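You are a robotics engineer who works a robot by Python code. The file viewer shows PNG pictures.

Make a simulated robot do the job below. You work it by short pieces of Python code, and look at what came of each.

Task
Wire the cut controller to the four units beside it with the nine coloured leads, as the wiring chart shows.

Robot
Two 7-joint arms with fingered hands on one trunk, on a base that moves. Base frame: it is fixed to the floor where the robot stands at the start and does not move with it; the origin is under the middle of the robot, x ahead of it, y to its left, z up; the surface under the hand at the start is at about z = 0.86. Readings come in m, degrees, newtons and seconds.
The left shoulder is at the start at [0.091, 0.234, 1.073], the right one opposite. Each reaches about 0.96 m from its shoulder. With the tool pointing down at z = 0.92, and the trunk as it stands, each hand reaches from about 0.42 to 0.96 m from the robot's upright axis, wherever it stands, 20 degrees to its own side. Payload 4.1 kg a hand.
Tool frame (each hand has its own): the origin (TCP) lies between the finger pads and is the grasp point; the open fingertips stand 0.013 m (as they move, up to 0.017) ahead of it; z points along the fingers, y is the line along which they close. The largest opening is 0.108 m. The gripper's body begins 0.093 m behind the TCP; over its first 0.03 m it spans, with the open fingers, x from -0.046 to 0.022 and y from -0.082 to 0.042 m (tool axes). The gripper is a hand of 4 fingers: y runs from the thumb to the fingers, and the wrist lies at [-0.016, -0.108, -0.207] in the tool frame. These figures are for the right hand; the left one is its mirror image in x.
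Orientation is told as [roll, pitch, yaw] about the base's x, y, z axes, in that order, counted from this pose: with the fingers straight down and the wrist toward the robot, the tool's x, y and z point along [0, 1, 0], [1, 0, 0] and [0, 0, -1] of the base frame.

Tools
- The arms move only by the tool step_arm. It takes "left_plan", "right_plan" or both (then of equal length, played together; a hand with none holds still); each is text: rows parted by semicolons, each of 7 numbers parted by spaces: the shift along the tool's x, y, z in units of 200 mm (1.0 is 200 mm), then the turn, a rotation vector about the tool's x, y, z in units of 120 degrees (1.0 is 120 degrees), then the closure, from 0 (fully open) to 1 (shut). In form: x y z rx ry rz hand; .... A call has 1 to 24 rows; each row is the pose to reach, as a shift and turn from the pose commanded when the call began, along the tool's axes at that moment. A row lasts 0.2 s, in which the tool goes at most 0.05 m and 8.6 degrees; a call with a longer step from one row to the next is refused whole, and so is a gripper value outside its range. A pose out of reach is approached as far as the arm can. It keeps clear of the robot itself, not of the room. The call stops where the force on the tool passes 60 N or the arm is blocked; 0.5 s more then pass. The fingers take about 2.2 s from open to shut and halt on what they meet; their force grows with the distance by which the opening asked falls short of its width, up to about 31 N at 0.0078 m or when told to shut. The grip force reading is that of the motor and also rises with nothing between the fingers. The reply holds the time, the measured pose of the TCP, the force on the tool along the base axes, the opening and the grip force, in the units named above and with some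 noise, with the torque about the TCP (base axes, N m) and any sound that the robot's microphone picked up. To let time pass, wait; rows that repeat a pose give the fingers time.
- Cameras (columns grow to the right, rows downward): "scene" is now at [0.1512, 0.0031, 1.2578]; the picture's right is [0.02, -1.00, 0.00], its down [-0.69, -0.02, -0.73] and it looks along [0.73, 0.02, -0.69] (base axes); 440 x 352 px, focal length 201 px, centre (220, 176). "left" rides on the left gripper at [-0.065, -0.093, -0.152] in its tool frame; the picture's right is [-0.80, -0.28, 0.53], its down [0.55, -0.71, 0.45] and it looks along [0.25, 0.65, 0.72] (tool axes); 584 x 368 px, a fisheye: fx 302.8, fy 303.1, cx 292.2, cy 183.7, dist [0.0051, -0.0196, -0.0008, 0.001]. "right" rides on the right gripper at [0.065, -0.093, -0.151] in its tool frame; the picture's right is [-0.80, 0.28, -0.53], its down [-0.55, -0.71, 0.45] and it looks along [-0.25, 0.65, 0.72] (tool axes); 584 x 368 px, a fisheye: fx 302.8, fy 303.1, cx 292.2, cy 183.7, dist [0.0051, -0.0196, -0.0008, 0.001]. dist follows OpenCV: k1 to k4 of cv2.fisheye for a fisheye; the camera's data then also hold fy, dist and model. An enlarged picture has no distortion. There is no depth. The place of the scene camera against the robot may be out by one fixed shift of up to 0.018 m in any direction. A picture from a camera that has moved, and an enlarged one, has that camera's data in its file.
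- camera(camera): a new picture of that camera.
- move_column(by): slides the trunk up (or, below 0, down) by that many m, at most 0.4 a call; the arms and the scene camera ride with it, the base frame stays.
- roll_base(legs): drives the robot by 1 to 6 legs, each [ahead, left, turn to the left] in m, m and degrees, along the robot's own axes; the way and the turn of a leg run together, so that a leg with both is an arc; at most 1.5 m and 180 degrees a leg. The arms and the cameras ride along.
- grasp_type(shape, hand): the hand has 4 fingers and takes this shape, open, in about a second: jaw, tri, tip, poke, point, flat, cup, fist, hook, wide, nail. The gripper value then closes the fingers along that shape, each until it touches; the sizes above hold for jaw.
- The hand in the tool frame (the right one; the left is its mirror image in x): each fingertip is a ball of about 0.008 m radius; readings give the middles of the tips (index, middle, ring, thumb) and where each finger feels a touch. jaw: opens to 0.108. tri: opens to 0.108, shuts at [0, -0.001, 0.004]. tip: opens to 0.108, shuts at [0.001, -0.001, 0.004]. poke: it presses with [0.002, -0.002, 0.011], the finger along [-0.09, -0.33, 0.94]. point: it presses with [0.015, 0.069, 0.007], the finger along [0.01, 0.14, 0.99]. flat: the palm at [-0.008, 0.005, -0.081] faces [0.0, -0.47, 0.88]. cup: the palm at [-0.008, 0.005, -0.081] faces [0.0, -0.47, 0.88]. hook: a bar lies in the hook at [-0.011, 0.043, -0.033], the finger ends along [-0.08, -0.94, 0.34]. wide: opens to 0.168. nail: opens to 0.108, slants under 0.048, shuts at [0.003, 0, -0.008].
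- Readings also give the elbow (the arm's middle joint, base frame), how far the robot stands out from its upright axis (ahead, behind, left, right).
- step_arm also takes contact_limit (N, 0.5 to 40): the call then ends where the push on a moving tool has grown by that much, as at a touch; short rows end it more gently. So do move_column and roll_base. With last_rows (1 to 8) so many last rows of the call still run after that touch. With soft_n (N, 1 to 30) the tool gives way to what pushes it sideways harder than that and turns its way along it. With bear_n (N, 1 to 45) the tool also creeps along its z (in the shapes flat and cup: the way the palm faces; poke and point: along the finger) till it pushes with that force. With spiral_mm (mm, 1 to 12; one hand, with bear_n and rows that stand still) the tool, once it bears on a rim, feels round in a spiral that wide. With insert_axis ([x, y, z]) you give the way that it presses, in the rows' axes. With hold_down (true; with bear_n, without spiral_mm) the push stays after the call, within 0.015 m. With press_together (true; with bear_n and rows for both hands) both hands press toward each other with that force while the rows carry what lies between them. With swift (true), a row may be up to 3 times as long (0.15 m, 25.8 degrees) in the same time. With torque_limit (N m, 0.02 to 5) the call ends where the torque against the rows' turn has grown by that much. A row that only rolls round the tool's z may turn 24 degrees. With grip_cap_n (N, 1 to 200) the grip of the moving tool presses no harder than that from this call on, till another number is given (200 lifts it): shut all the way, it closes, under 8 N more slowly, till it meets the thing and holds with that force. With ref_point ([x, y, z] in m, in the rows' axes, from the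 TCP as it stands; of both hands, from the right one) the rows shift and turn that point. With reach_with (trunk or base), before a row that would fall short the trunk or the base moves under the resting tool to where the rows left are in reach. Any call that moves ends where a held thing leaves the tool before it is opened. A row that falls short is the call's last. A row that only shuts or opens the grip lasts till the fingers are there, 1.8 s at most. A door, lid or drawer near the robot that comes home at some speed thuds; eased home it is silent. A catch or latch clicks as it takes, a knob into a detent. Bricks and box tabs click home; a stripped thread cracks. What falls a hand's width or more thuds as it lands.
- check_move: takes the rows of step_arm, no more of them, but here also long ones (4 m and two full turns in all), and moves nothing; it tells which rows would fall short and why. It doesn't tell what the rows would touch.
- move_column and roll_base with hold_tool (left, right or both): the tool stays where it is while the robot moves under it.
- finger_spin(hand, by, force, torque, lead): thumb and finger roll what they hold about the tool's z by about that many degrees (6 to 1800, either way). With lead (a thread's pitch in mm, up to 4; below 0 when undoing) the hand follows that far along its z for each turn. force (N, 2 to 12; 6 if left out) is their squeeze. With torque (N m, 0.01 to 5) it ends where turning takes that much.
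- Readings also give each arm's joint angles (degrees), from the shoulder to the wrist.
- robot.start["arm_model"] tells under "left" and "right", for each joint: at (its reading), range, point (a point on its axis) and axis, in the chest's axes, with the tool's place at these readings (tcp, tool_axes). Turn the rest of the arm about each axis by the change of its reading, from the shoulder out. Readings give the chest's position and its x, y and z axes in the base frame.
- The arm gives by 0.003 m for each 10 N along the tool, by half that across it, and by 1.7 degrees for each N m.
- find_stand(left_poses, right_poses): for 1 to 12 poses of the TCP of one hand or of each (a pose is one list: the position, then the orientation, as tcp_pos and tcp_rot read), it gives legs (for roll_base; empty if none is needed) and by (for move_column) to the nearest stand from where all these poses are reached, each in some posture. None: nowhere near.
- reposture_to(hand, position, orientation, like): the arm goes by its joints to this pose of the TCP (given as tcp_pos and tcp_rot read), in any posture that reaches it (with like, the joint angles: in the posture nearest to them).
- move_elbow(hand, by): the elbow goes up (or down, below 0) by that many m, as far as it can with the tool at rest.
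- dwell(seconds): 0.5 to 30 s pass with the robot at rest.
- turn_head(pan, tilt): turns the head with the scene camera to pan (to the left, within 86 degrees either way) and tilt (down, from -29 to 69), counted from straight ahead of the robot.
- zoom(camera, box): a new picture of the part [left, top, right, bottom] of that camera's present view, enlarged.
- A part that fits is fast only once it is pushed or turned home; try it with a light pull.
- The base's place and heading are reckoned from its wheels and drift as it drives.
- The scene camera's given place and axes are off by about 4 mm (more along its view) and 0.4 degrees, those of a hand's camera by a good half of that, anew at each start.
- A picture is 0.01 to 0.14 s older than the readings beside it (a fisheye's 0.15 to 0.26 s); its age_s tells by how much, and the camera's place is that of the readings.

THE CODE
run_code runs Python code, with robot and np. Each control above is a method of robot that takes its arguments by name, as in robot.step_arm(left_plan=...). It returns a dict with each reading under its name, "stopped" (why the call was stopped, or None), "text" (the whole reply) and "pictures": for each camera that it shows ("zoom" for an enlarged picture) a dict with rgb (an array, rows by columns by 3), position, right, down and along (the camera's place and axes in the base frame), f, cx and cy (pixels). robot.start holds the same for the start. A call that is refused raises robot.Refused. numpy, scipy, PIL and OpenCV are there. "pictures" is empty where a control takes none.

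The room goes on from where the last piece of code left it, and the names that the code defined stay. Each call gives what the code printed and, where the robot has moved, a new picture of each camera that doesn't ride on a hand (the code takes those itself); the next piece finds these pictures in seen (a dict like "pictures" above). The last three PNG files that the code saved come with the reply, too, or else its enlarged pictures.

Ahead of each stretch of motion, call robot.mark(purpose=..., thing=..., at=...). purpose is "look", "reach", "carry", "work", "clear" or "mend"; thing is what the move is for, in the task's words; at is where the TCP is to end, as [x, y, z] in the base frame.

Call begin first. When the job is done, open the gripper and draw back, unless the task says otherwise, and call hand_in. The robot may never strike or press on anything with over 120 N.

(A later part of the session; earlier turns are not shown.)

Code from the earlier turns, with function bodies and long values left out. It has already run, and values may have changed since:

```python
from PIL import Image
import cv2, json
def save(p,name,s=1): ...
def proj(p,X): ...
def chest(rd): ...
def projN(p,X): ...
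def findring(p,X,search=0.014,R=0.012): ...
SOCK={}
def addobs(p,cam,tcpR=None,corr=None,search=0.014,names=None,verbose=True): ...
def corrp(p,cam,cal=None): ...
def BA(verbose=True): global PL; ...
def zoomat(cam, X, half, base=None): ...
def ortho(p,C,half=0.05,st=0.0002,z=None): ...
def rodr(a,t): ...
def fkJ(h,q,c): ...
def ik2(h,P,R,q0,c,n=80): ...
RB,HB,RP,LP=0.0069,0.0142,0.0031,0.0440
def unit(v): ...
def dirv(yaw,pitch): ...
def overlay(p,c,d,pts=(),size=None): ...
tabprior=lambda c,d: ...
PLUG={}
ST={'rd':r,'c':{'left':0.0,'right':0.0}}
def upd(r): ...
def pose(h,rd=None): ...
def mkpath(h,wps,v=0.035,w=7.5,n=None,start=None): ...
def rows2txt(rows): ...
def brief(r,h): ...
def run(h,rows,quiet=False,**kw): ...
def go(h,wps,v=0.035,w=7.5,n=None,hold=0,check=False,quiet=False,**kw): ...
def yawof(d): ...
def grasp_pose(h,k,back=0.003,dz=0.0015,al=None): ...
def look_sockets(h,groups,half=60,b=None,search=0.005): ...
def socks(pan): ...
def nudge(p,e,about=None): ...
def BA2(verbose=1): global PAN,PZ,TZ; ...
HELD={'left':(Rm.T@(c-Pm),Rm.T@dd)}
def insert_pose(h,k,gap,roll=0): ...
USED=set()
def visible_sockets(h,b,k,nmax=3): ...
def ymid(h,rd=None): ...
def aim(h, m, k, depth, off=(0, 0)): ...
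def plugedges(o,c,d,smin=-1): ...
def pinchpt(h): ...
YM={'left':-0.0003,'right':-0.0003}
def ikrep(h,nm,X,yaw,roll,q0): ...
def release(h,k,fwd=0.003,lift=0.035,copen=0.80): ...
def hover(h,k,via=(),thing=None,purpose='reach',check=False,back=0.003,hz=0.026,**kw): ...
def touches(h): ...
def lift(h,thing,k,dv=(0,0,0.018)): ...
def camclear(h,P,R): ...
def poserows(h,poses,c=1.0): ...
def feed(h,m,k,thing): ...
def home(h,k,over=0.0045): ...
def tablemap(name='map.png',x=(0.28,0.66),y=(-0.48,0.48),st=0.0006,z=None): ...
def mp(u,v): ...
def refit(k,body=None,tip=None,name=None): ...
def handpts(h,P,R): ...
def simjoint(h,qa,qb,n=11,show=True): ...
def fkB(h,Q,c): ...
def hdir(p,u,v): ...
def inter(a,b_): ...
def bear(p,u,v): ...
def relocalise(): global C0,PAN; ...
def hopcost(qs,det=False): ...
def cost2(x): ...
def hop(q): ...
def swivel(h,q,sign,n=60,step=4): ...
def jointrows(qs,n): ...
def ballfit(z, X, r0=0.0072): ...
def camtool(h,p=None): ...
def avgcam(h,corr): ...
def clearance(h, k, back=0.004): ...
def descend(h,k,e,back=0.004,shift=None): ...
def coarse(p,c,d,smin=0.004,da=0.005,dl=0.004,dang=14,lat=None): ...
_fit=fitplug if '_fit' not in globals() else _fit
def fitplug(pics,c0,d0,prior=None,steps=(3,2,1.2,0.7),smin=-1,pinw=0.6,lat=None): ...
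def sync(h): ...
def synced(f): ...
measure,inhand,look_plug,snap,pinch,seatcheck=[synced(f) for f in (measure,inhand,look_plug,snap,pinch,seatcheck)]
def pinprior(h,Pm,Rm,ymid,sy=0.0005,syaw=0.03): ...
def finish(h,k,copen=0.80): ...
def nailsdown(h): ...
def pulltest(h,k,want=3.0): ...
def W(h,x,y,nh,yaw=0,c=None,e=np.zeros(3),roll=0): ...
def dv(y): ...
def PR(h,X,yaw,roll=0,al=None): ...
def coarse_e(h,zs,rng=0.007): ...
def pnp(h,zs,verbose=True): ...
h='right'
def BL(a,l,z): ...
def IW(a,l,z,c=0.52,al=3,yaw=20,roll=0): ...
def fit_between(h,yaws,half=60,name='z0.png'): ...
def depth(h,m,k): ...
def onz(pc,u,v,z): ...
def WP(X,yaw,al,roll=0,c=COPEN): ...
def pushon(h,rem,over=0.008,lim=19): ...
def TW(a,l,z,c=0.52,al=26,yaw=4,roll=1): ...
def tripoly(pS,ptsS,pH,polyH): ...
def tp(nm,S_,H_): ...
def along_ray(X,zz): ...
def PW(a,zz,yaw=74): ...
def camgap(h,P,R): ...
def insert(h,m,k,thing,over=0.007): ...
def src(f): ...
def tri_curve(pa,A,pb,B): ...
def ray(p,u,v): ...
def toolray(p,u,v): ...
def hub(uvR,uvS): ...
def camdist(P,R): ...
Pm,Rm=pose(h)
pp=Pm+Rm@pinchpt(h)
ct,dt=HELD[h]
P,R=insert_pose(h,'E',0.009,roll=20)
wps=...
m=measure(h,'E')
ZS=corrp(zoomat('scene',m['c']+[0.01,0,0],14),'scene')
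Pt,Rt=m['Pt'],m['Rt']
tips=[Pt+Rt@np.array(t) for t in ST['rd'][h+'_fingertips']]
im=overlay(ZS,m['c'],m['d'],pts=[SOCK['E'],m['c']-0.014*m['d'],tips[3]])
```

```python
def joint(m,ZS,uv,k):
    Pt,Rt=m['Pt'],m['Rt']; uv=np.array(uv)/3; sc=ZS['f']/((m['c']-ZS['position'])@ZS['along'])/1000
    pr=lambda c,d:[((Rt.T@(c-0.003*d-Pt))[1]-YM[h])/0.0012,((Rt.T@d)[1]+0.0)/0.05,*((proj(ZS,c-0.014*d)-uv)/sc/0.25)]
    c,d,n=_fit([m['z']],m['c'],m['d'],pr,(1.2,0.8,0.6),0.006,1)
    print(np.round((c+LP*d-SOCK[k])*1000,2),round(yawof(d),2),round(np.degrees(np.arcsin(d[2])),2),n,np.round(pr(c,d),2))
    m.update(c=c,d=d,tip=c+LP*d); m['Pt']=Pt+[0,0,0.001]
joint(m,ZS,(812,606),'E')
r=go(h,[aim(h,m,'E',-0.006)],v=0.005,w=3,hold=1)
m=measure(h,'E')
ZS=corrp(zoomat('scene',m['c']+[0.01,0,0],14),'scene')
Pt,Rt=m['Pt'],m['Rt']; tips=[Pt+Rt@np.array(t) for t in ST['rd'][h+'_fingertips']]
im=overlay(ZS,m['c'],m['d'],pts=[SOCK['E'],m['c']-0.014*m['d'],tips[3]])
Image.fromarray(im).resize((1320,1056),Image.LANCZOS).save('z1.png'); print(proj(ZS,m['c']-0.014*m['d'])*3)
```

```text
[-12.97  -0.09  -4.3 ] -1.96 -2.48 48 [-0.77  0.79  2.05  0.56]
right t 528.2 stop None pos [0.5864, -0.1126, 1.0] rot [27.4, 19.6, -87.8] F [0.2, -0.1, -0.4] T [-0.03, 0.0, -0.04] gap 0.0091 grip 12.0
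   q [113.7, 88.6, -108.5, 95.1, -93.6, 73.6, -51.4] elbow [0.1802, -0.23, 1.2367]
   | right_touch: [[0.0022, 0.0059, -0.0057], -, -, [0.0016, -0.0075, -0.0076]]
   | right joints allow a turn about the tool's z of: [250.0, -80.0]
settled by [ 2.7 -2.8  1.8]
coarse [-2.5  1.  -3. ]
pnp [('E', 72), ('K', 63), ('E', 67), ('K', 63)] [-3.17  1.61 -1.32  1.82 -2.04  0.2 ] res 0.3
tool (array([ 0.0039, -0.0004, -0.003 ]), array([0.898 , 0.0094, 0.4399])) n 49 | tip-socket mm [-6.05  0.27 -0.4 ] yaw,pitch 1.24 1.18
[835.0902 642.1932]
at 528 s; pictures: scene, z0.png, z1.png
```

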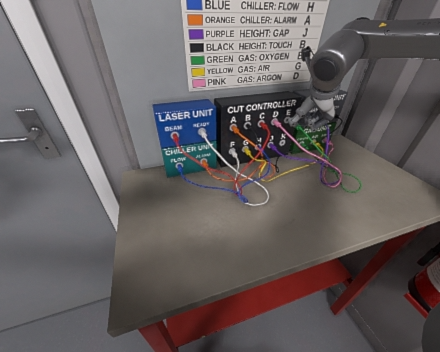

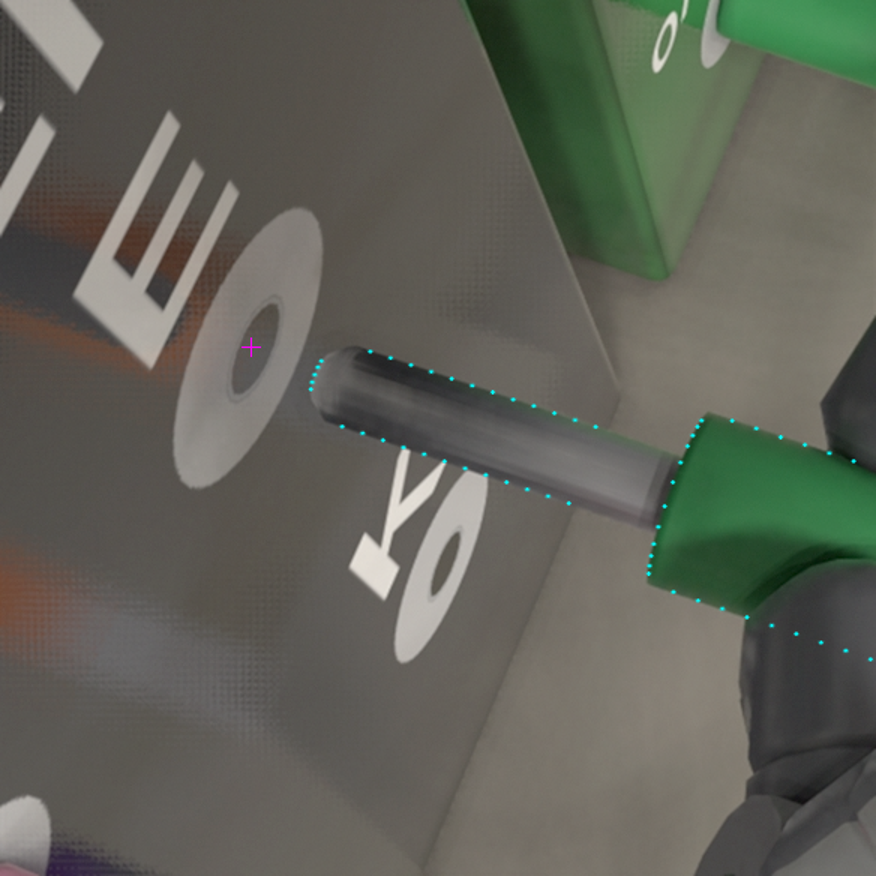

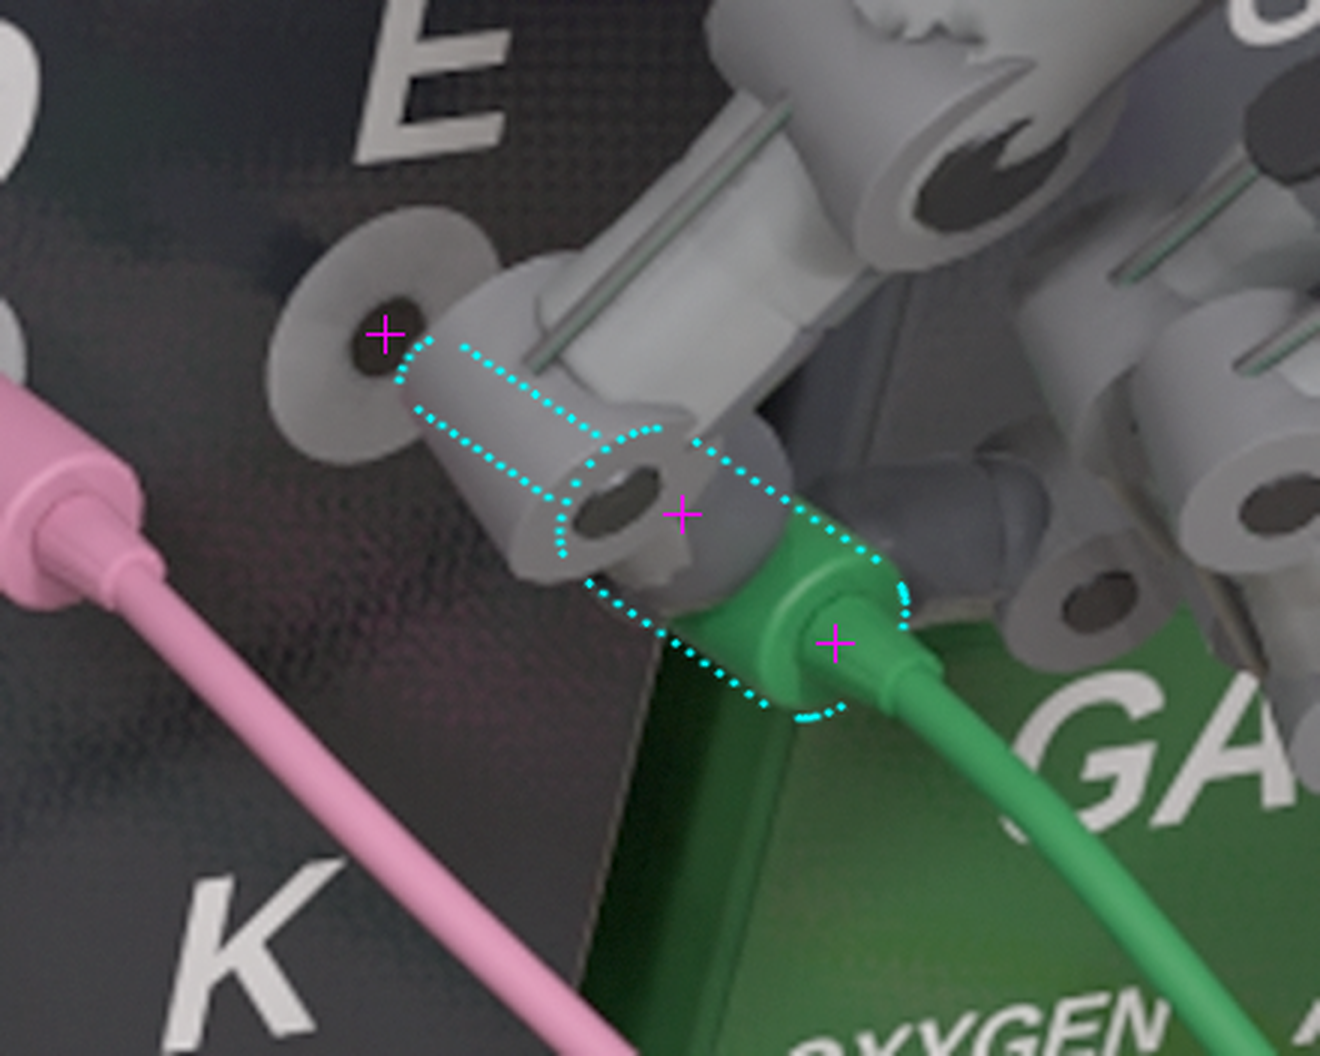

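```python
joint(m,ZS,(832,630),'E')
ok=insert(h,m,'E','green plug'); print(ok); depth(h,m,'E')
```

```text
[-6.22  0.33  0.05] 1.02 0.55 48 [-0.61  0.34  1.56  0.34]
right t 530.5 stop None pos [0.6048, -0.1133, 1.001] rot [27.0, 19.7, -88.9] F [-2.4, -0.4, -0.5] T [-0.01, -0.01, 0.0] gap 0.0084 grip 18.1
   q [112.6, 85.8, -108.1, 91.1, -92.6, 73.6, -52.1] elbow [0.1976, -0.2188, 1.241]
   | right_touch: [[0.0025, 0.0056, -0.006], -, -, [-0.0001, -0.0061, -0.0069]]
   | right joints allow a turn about the tool's z of: [360.0, -80.0]
depth by readings 9.5 mm
lean 0.0 cam gap 50.0
right t 533.2 stop None pos [0.6259, -0.1134, 1.0005] rot [26.8, 19.7, -89.1] F [-16.4, 0.9, -1.8] T [-0.02, -0.03, -0.01] gap 0.0084 grip 25.4
   q [112.2, 82.6, -109.3, 86.3, -91.1, 72.3, -53.8] elbow [0.2134, -0.207, 1.2447]
   | left_mean force: [-0.01, 0.01, 0.04]
   | right_mean force: [-17.16, 0.78, -1.74]
   | right_touch: [[0.0009, 0.005, -0.0051], -, -, [0.0001, -0.0064, -0.0047]]
   | right joints allow a turn about the tool's z of: [360.0, -80.0]
   | heard: snap
settled by [-0.6 -1.3  1.6]
True
depth est [30.2  0.  -0.7]
at 533 s; pictures: scene, z0.png
```

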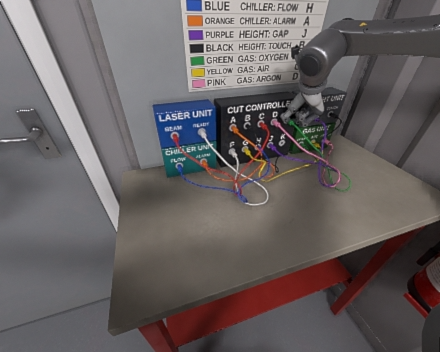

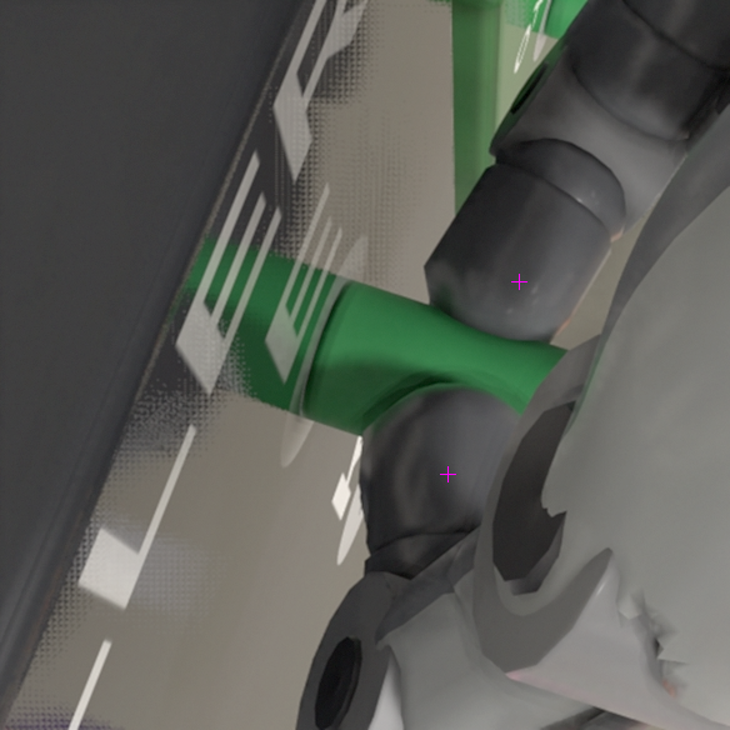

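```python
print(finish(h,'E',copen=0.80))
save(zoomat('scene',np.array([0.58,-0.15,0.98]),36),'z0.png',2.5)
```

```text
right t 534.9 stop None pos [0.6241, -0.1124, 1.0008] rot [26.9, 19.7, -89.0] F [4.5, -1.1, -0.3] T [0.0, 0.06, -0.06] gap 0.008 grip 25.7
   q [112.6, 83.4, -109.1, 87.6, -91.6, 72.5, -53.2] elbow [0.2119, -0.2121, 1.2429]
   | left_mean force: [-0.17, -0.15, -0.11]
   | right_mean force: [4.24, -2.14, -0.19]
   | right_touch: [[0.0029, 0.006, -0.0044], -, -, [0.0002, -0.0056, -0.0047]]
   | right joints allow a turn about the tool's z of: [360.0, -80.0]
settled by [-1.2 -3.5  1.2]
pull 4.2 N
right t 537.5 stop None pos [0.5946, -0.1244, 1.0313] rot [27.1, 19.7, -88.8] F [-0.8, -0.6, -0.3] T [0.0, 0.02, 0.01] gap 0.0225 grip 0.1
   q [115.6, 88.2, -107.8, 90.9, -91.6, 76.6, -55.0] elbow [0.1775, -0.2269, 1.2464]
   | right joints allow a turn about the tool's z of: [250.0, -80.0]
True
at 537 s; pictures: scene, z1.png, z0.png
```

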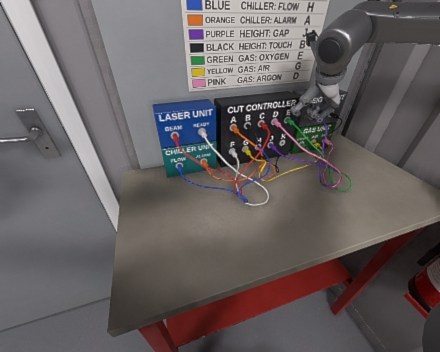

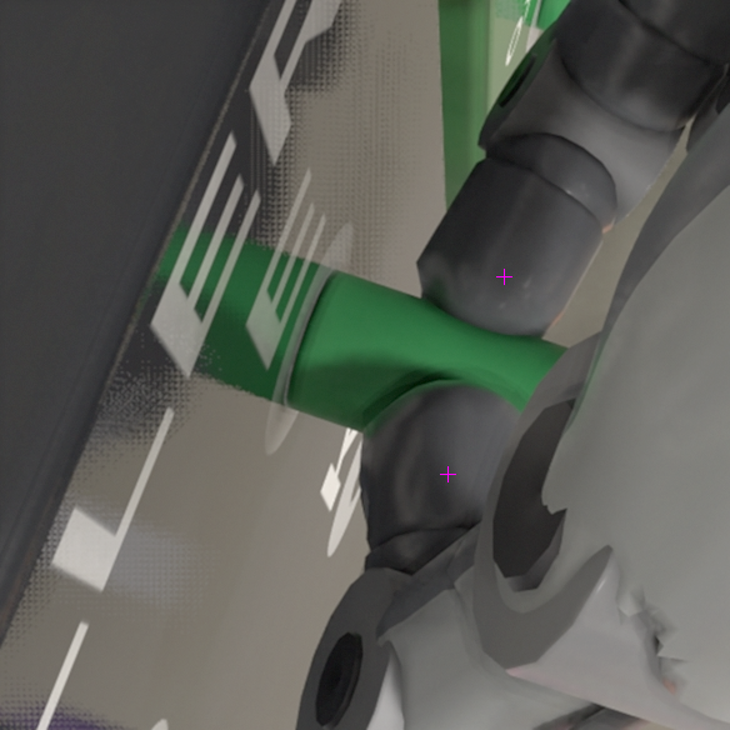

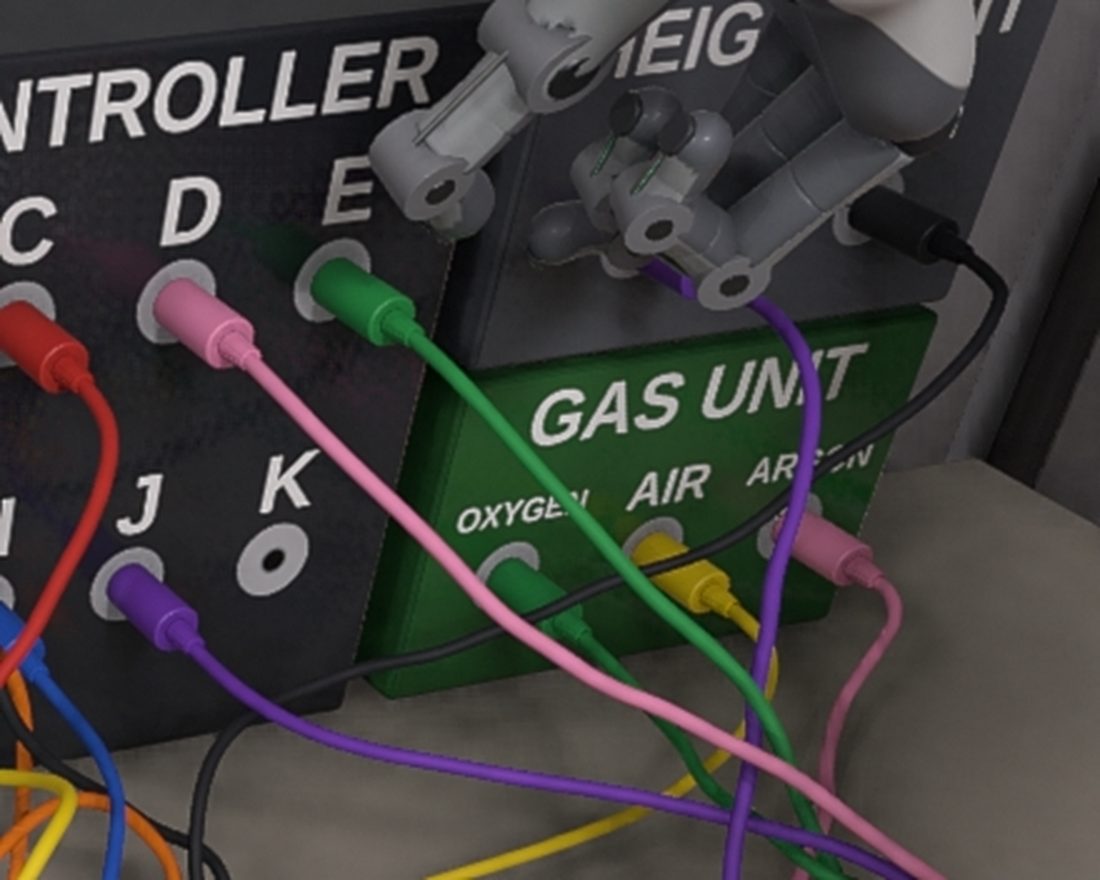

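```python
wps=[WP((0.555,-0.15,1.075),0,27,roll=15,c=0.6),WP((0.47,-0.25,1.10),-5,25,roll=5,c=0.0)]
print(go(h,wps,v=0.022,check=True).shape)
C0=chest(ST['rd'])[0]; q=ikrep(h,'end',(0.47,-0.25,1.10),-5,5,np.array(ST['rd']['right_joints'])) if 'right_joints' in ST['rd'] else print(list(ST['rd'].keys()))
```

```text
11 rows: every row is in reach
right fingertips at the last pose, as now bent (base frame): [[0.469, -0.27, 1.097], [0.443, -0.247, 1.134], [0.423, -0.242, 1.135], [0.47, -0.232, 1.101]]
(11, 7)
['stopped', 'text', 'time_s', 'left_tcp_pos', 'left_tcp_rot', 'left_ft_force', 'left_wrist_torque', 'left_finger_gap', 'left_gripper_force', 'left_shape', 'left_fingertips', 'left_joint angles', 'left_elbow', 'right_tcp_pos', 'right_tcp_rot', 'right_ft_force', 'right_wrist_torque', 'right_finger_gap', 'right_gripper_force', 'right_shape', 'right_fingertips', 'right_joint angles', 'right_elbow', "right joints allow a turn about the tool's z of", 'trunk travel left (down, up)', 'robot x, y, heading', 'stands out', 'chest position', 'chest axes', 'head pan, tilt', 'pictures']
at 537 s; pictures: scene
```

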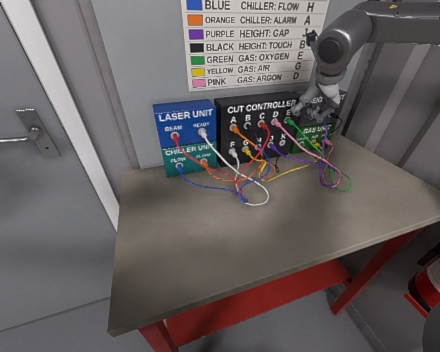

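```python
q=ikrep(h,'end',(0.47,-0.25,1.10),-5,5,np.array(ST['rd']['right_joint angles']))
wps=[WP((0.56,-0.145,1.072),0,27,roll=16,c=0.72),WP((0.47,-0.24,1.10),-5,25,roll=5,c=0.0)]
robot.mark(purpose='clear',thing='wired controller and leads',at=wps[-1][0].tolist())
r=go(h,wps,v=0.02,hold=2)
bs=robot.camera(camera='scene')['pictures']['scene']
save(zoomat('scene',np.array([0.62,0.20,0.955]),32,bs),'a.png',2.5)
save(zoomat('scene',np.array([0.62,-0.02,0.965]),32,bs),'b.png',2.5)
save(zoomat('scene',np.array([0.62,-0.25,0.96]),28,bs),'c.png',2.5)
```

```text
right end roll 5 [ 122.  108. -101.  102. -108.   95.  -64.] err 0.0 margin 20 elbow [ 0.07 -0.27  1.21] wrist [ 0.37 -0.15  1.28]
right t 540.7 stop None pos [0.4711, -0.2405, 1.0905] rot [24.9, 5.4, -95.0] F [0.5, 0.7, -0.4] T [0.0, -0.03, 0.01] gap 0.1027 grip 0.0
   q [124.7, 105.8, -103.4, 100.9, -106.3, 96.8, -65.1] elbow [0.0707, -0.2639, 1.217]
   | left_mean force: [-0.03, 0.08, -0.08]
   | right_mean force: [-0.11, 0.17, -0.23]
   | right joints allow a turn about the tool's z of: [260.0, -90.0]
at 541 s; pictures: scene, a.png, b.png, c.png
```

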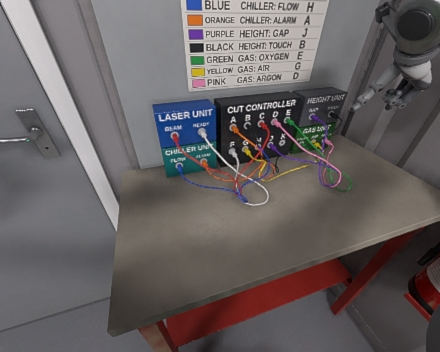

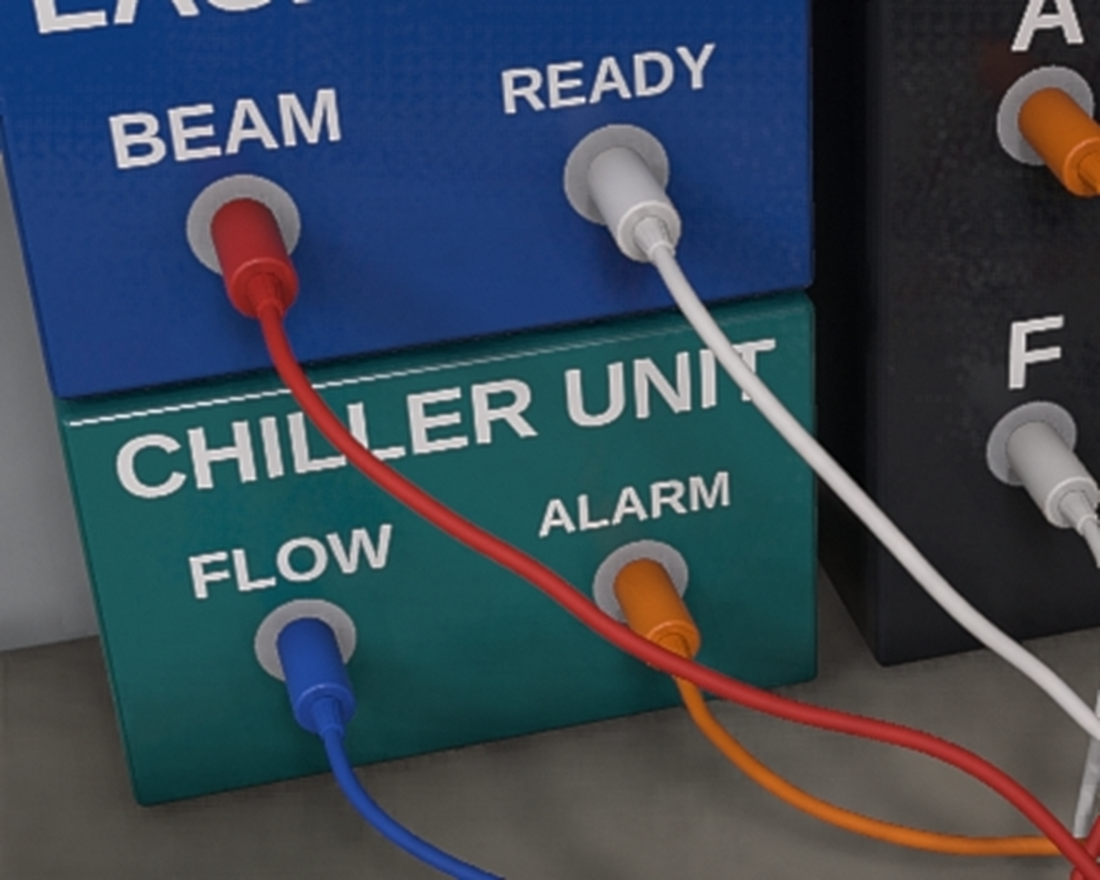

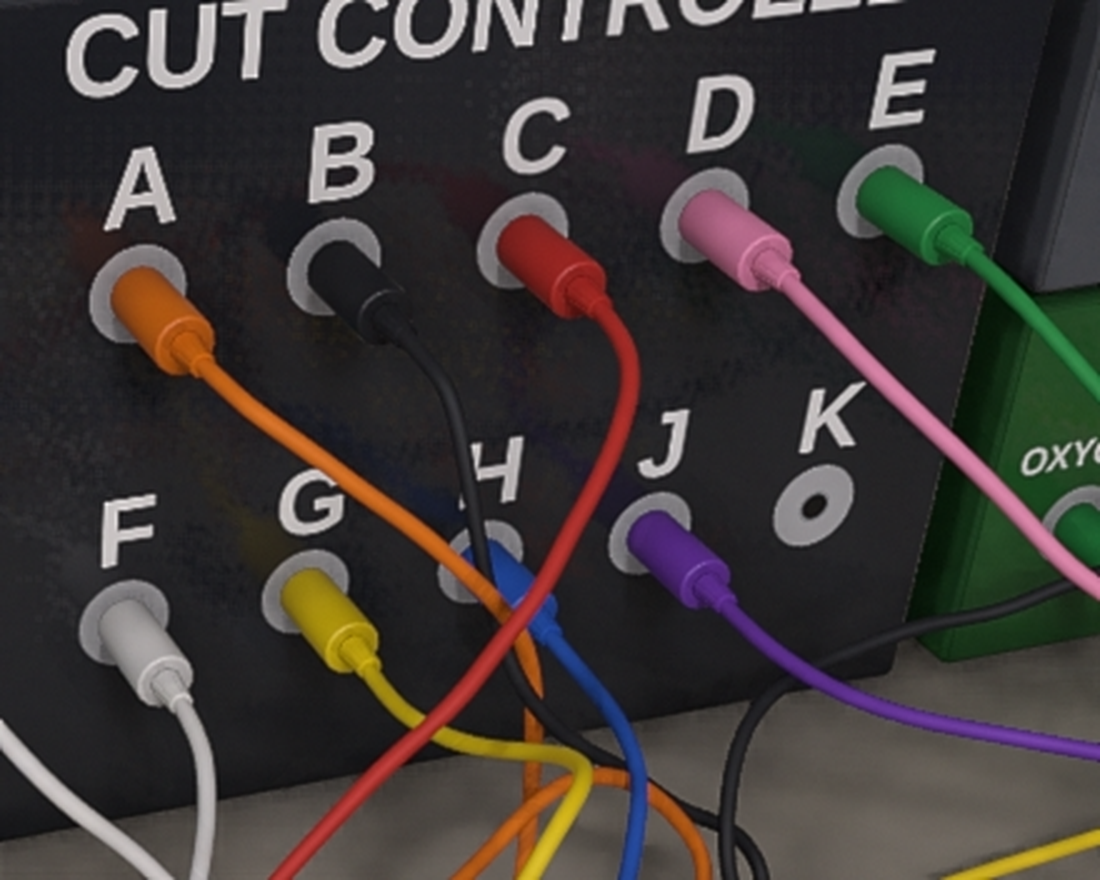

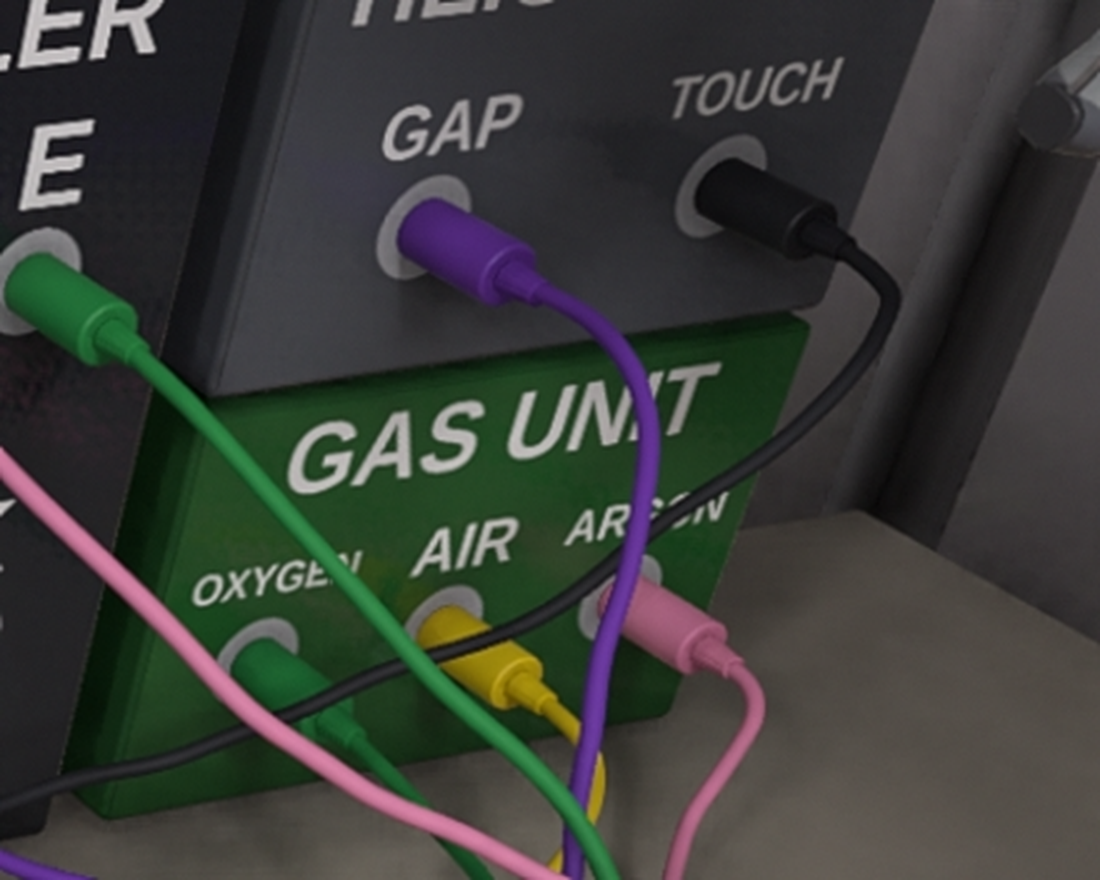

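```python
tiles=[]
for k in sorted(USED):
    S=SOCK[k]; z=corrp(zoomat('scene',S-[0.014,0,0],14,bs),'scene'); c0=S-[0.014,0,0]
    c,d,n=_fit([z],c0,np.array([1.,0,0]),lambda c,d:[(c[1]-S[1])/0.0002,(c[2]-S[2])/0.0002,d[1]/0.005,d[2]/0.005],(2,1.2,0.7),-1,0)
    print('%-7s gap %.1f mm  n %d'%(k,(S[0]-c[0]-0.014)*1000,n))
save(zoomat('scene',np.array([0.70,0.0,1.2]),56,bs),'a.png',2)
save(robot.camera(camera='right')['pictures']['right'],'b.png',2)
save(zoomat('scene',np.array([0.55,0.0,0.9]),95,bs),'c.png',3)
```

```text
A       gap 0.7 mm  n 50
AIR     gap 0.2 mm  n 45
ALARM   gap 0.6 mm  n 46
ARGON   gap 0.1 mm  n 44
B       gap 0.3 mm  n 42
BEAM    gap 1.1 mm  n 50
C       gap 0.3 mm  n 50
D       gap 0.1 mm  n 50
E       gap 0.5 mm  n 49
F       gap 0.8 mm  n 41
FLOW    gap 0.3 mm  n 50
G       gap 0.4 mm  n 50
GAP     gap -0.1 mm  n 49
H       gap 0.1 mm  n 25
J       gap 0.0 mm  n 50
OXYGEN  gap 0.2 mm  n 37
READY   gap 1.1 mm  n 45
TOUCH   gap -0.3 mm  n 34
at 541 s; pictures: a.png, b.png, c.png
```

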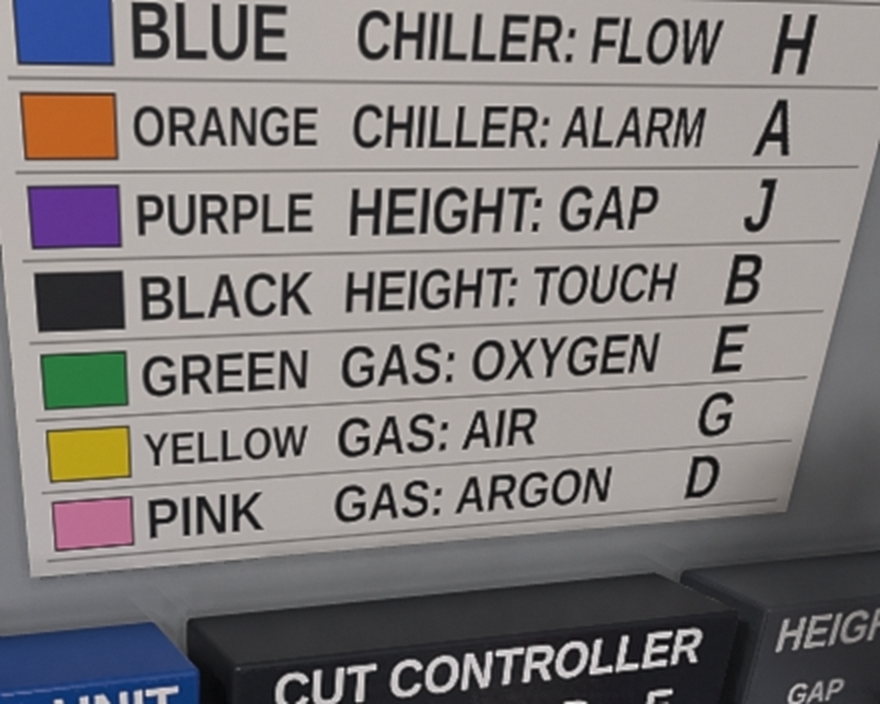

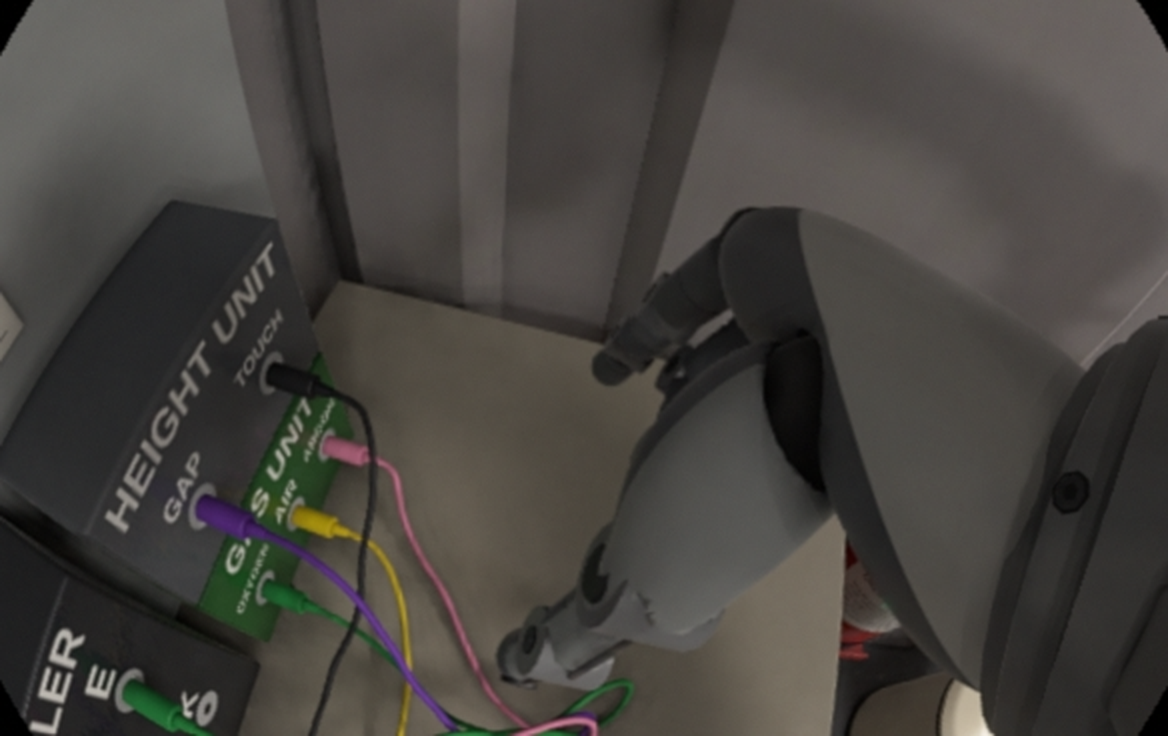

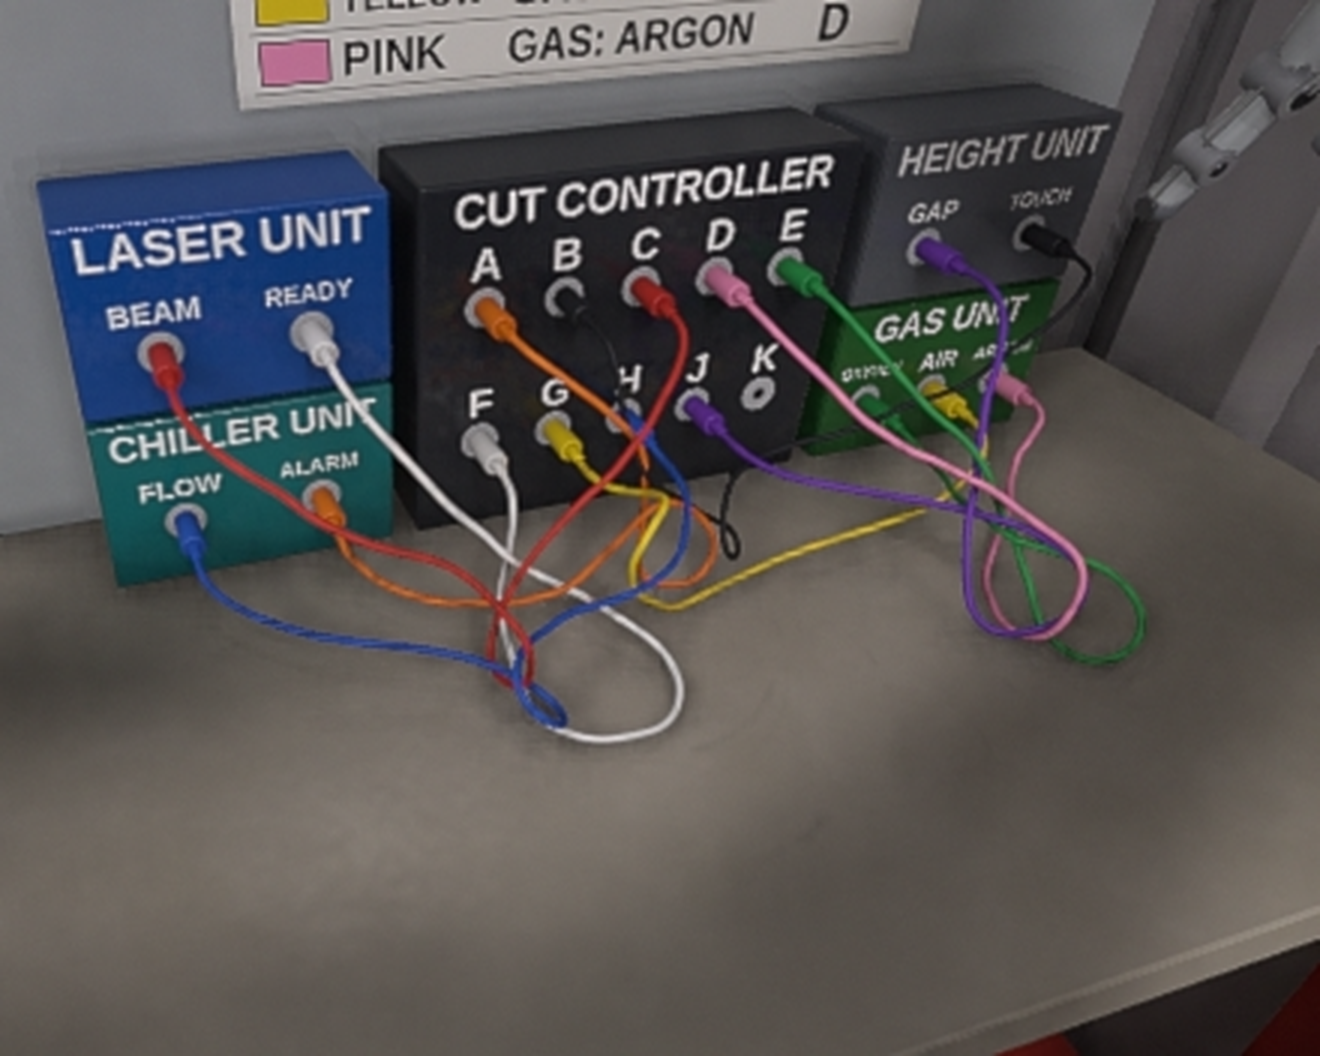

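```python
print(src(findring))
pl=robot.camera(camera='left')['pictures']['left']; save(pl,'a.png',1.5)
print(proj(corrp(pl,'left'),SOCK['BEAM']),proj(corrp(pl,'left'),SOCK['READY']))
ims=[]
for k in ('BEAM','READY','FLOW','ALARM'):
    S=SOCK[k]; z=corrp(zoomat('scene',S-[0.014,0,0],14,bs),'scene')
    ring=[S+0.0125*np.array([0,np.cos(t),np.sin(t)]) for t in np.linspace(0,2*np.pi,60)]
    im=overlay(z,S-[0.014,0,0],np.array([1.,0,0]))
    for X in ring:
        u,v=proj(z,X); cv2.circle(im,(int((u-.5)*8),int((v-.5)*8)),5,(255,0,255),-1,cv2.LINE_AA,3)
    u,v=proj(z,S-[0.014,0,0]).astype(int); ims.append(cv2.resize(im[v-100:v+100,u-100:u+100],(600,600),interpolation=cv2.INTER_CUBIC))
Image.fromarray(np.vstack([np.hstack(ims[:2]),np.hstack(ims[2:])])).save('b.png')
```

```text
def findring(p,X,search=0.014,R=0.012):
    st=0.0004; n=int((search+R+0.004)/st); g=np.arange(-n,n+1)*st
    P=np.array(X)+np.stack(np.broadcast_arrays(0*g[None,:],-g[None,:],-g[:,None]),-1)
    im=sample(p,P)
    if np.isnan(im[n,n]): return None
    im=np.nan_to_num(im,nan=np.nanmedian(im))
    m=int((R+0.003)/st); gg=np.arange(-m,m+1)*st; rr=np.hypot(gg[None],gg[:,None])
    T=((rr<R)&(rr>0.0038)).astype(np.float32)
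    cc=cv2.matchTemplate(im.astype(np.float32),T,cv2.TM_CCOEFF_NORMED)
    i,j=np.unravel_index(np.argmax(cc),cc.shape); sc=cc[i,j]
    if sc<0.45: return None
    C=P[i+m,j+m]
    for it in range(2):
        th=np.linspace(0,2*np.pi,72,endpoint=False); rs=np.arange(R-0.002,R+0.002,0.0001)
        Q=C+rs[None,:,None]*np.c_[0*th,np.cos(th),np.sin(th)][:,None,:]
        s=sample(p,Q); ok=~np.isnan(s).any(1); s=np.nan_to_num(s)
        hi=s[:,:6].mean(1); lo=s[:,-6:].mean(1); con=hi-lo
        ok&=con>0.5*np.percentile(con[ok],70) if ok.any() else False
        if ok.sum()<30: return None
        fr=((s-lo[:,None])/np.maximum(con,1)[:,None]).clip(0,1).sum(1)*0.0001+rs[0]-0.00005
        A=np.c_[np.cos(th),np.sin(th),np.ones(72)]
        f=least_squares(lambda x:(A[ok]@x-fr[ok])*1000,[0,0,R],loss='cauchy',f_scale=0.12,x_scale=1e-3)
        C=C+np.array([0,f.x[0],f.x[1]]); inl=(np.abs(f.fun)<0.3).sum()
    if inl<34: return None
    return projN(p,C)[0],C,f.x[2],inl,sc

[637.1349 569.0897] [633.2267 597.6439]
at 541 s; pictures: a.png, b.png
```

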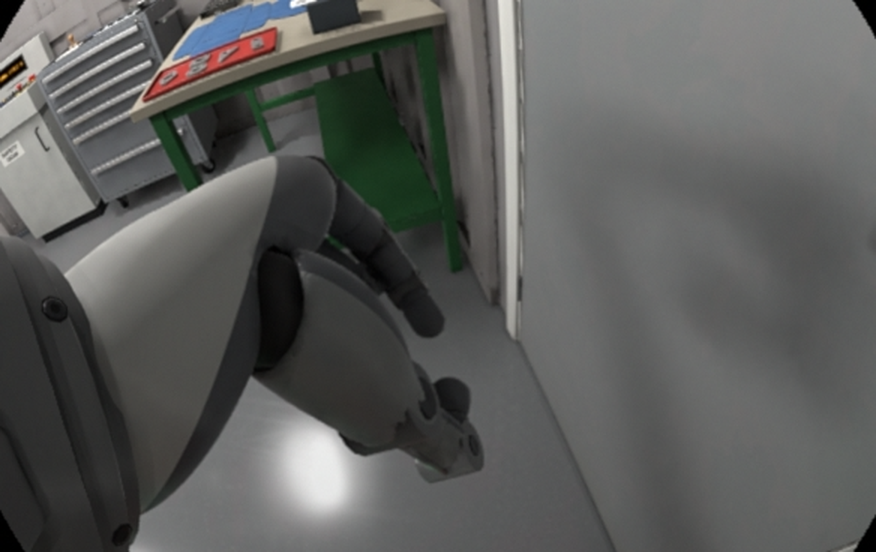

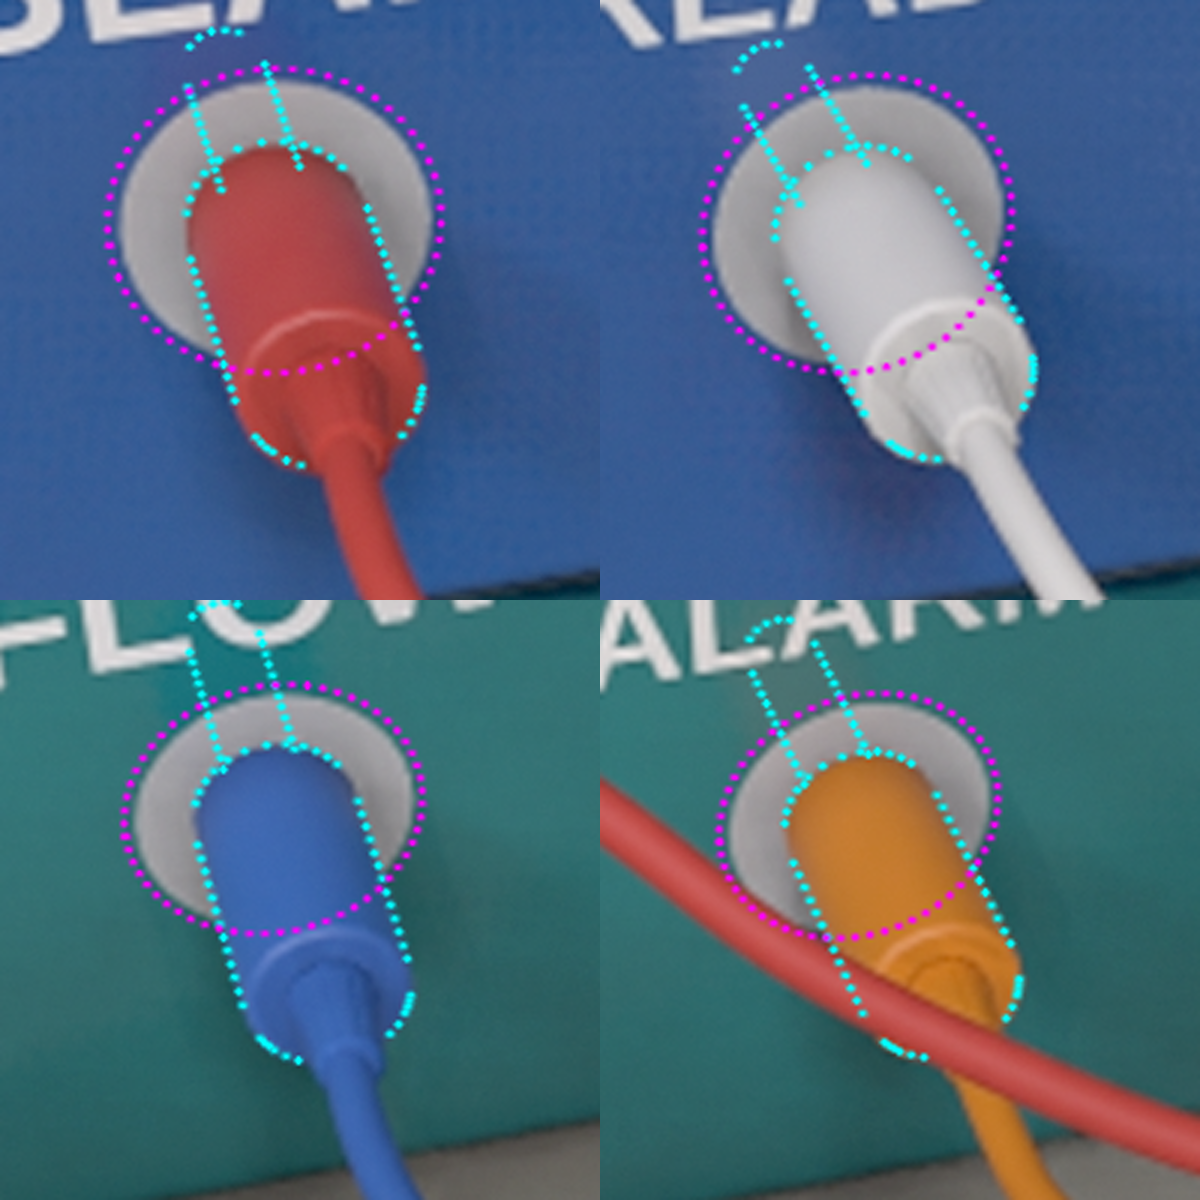

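Request:
hand_in()

```text
Handed in.
```

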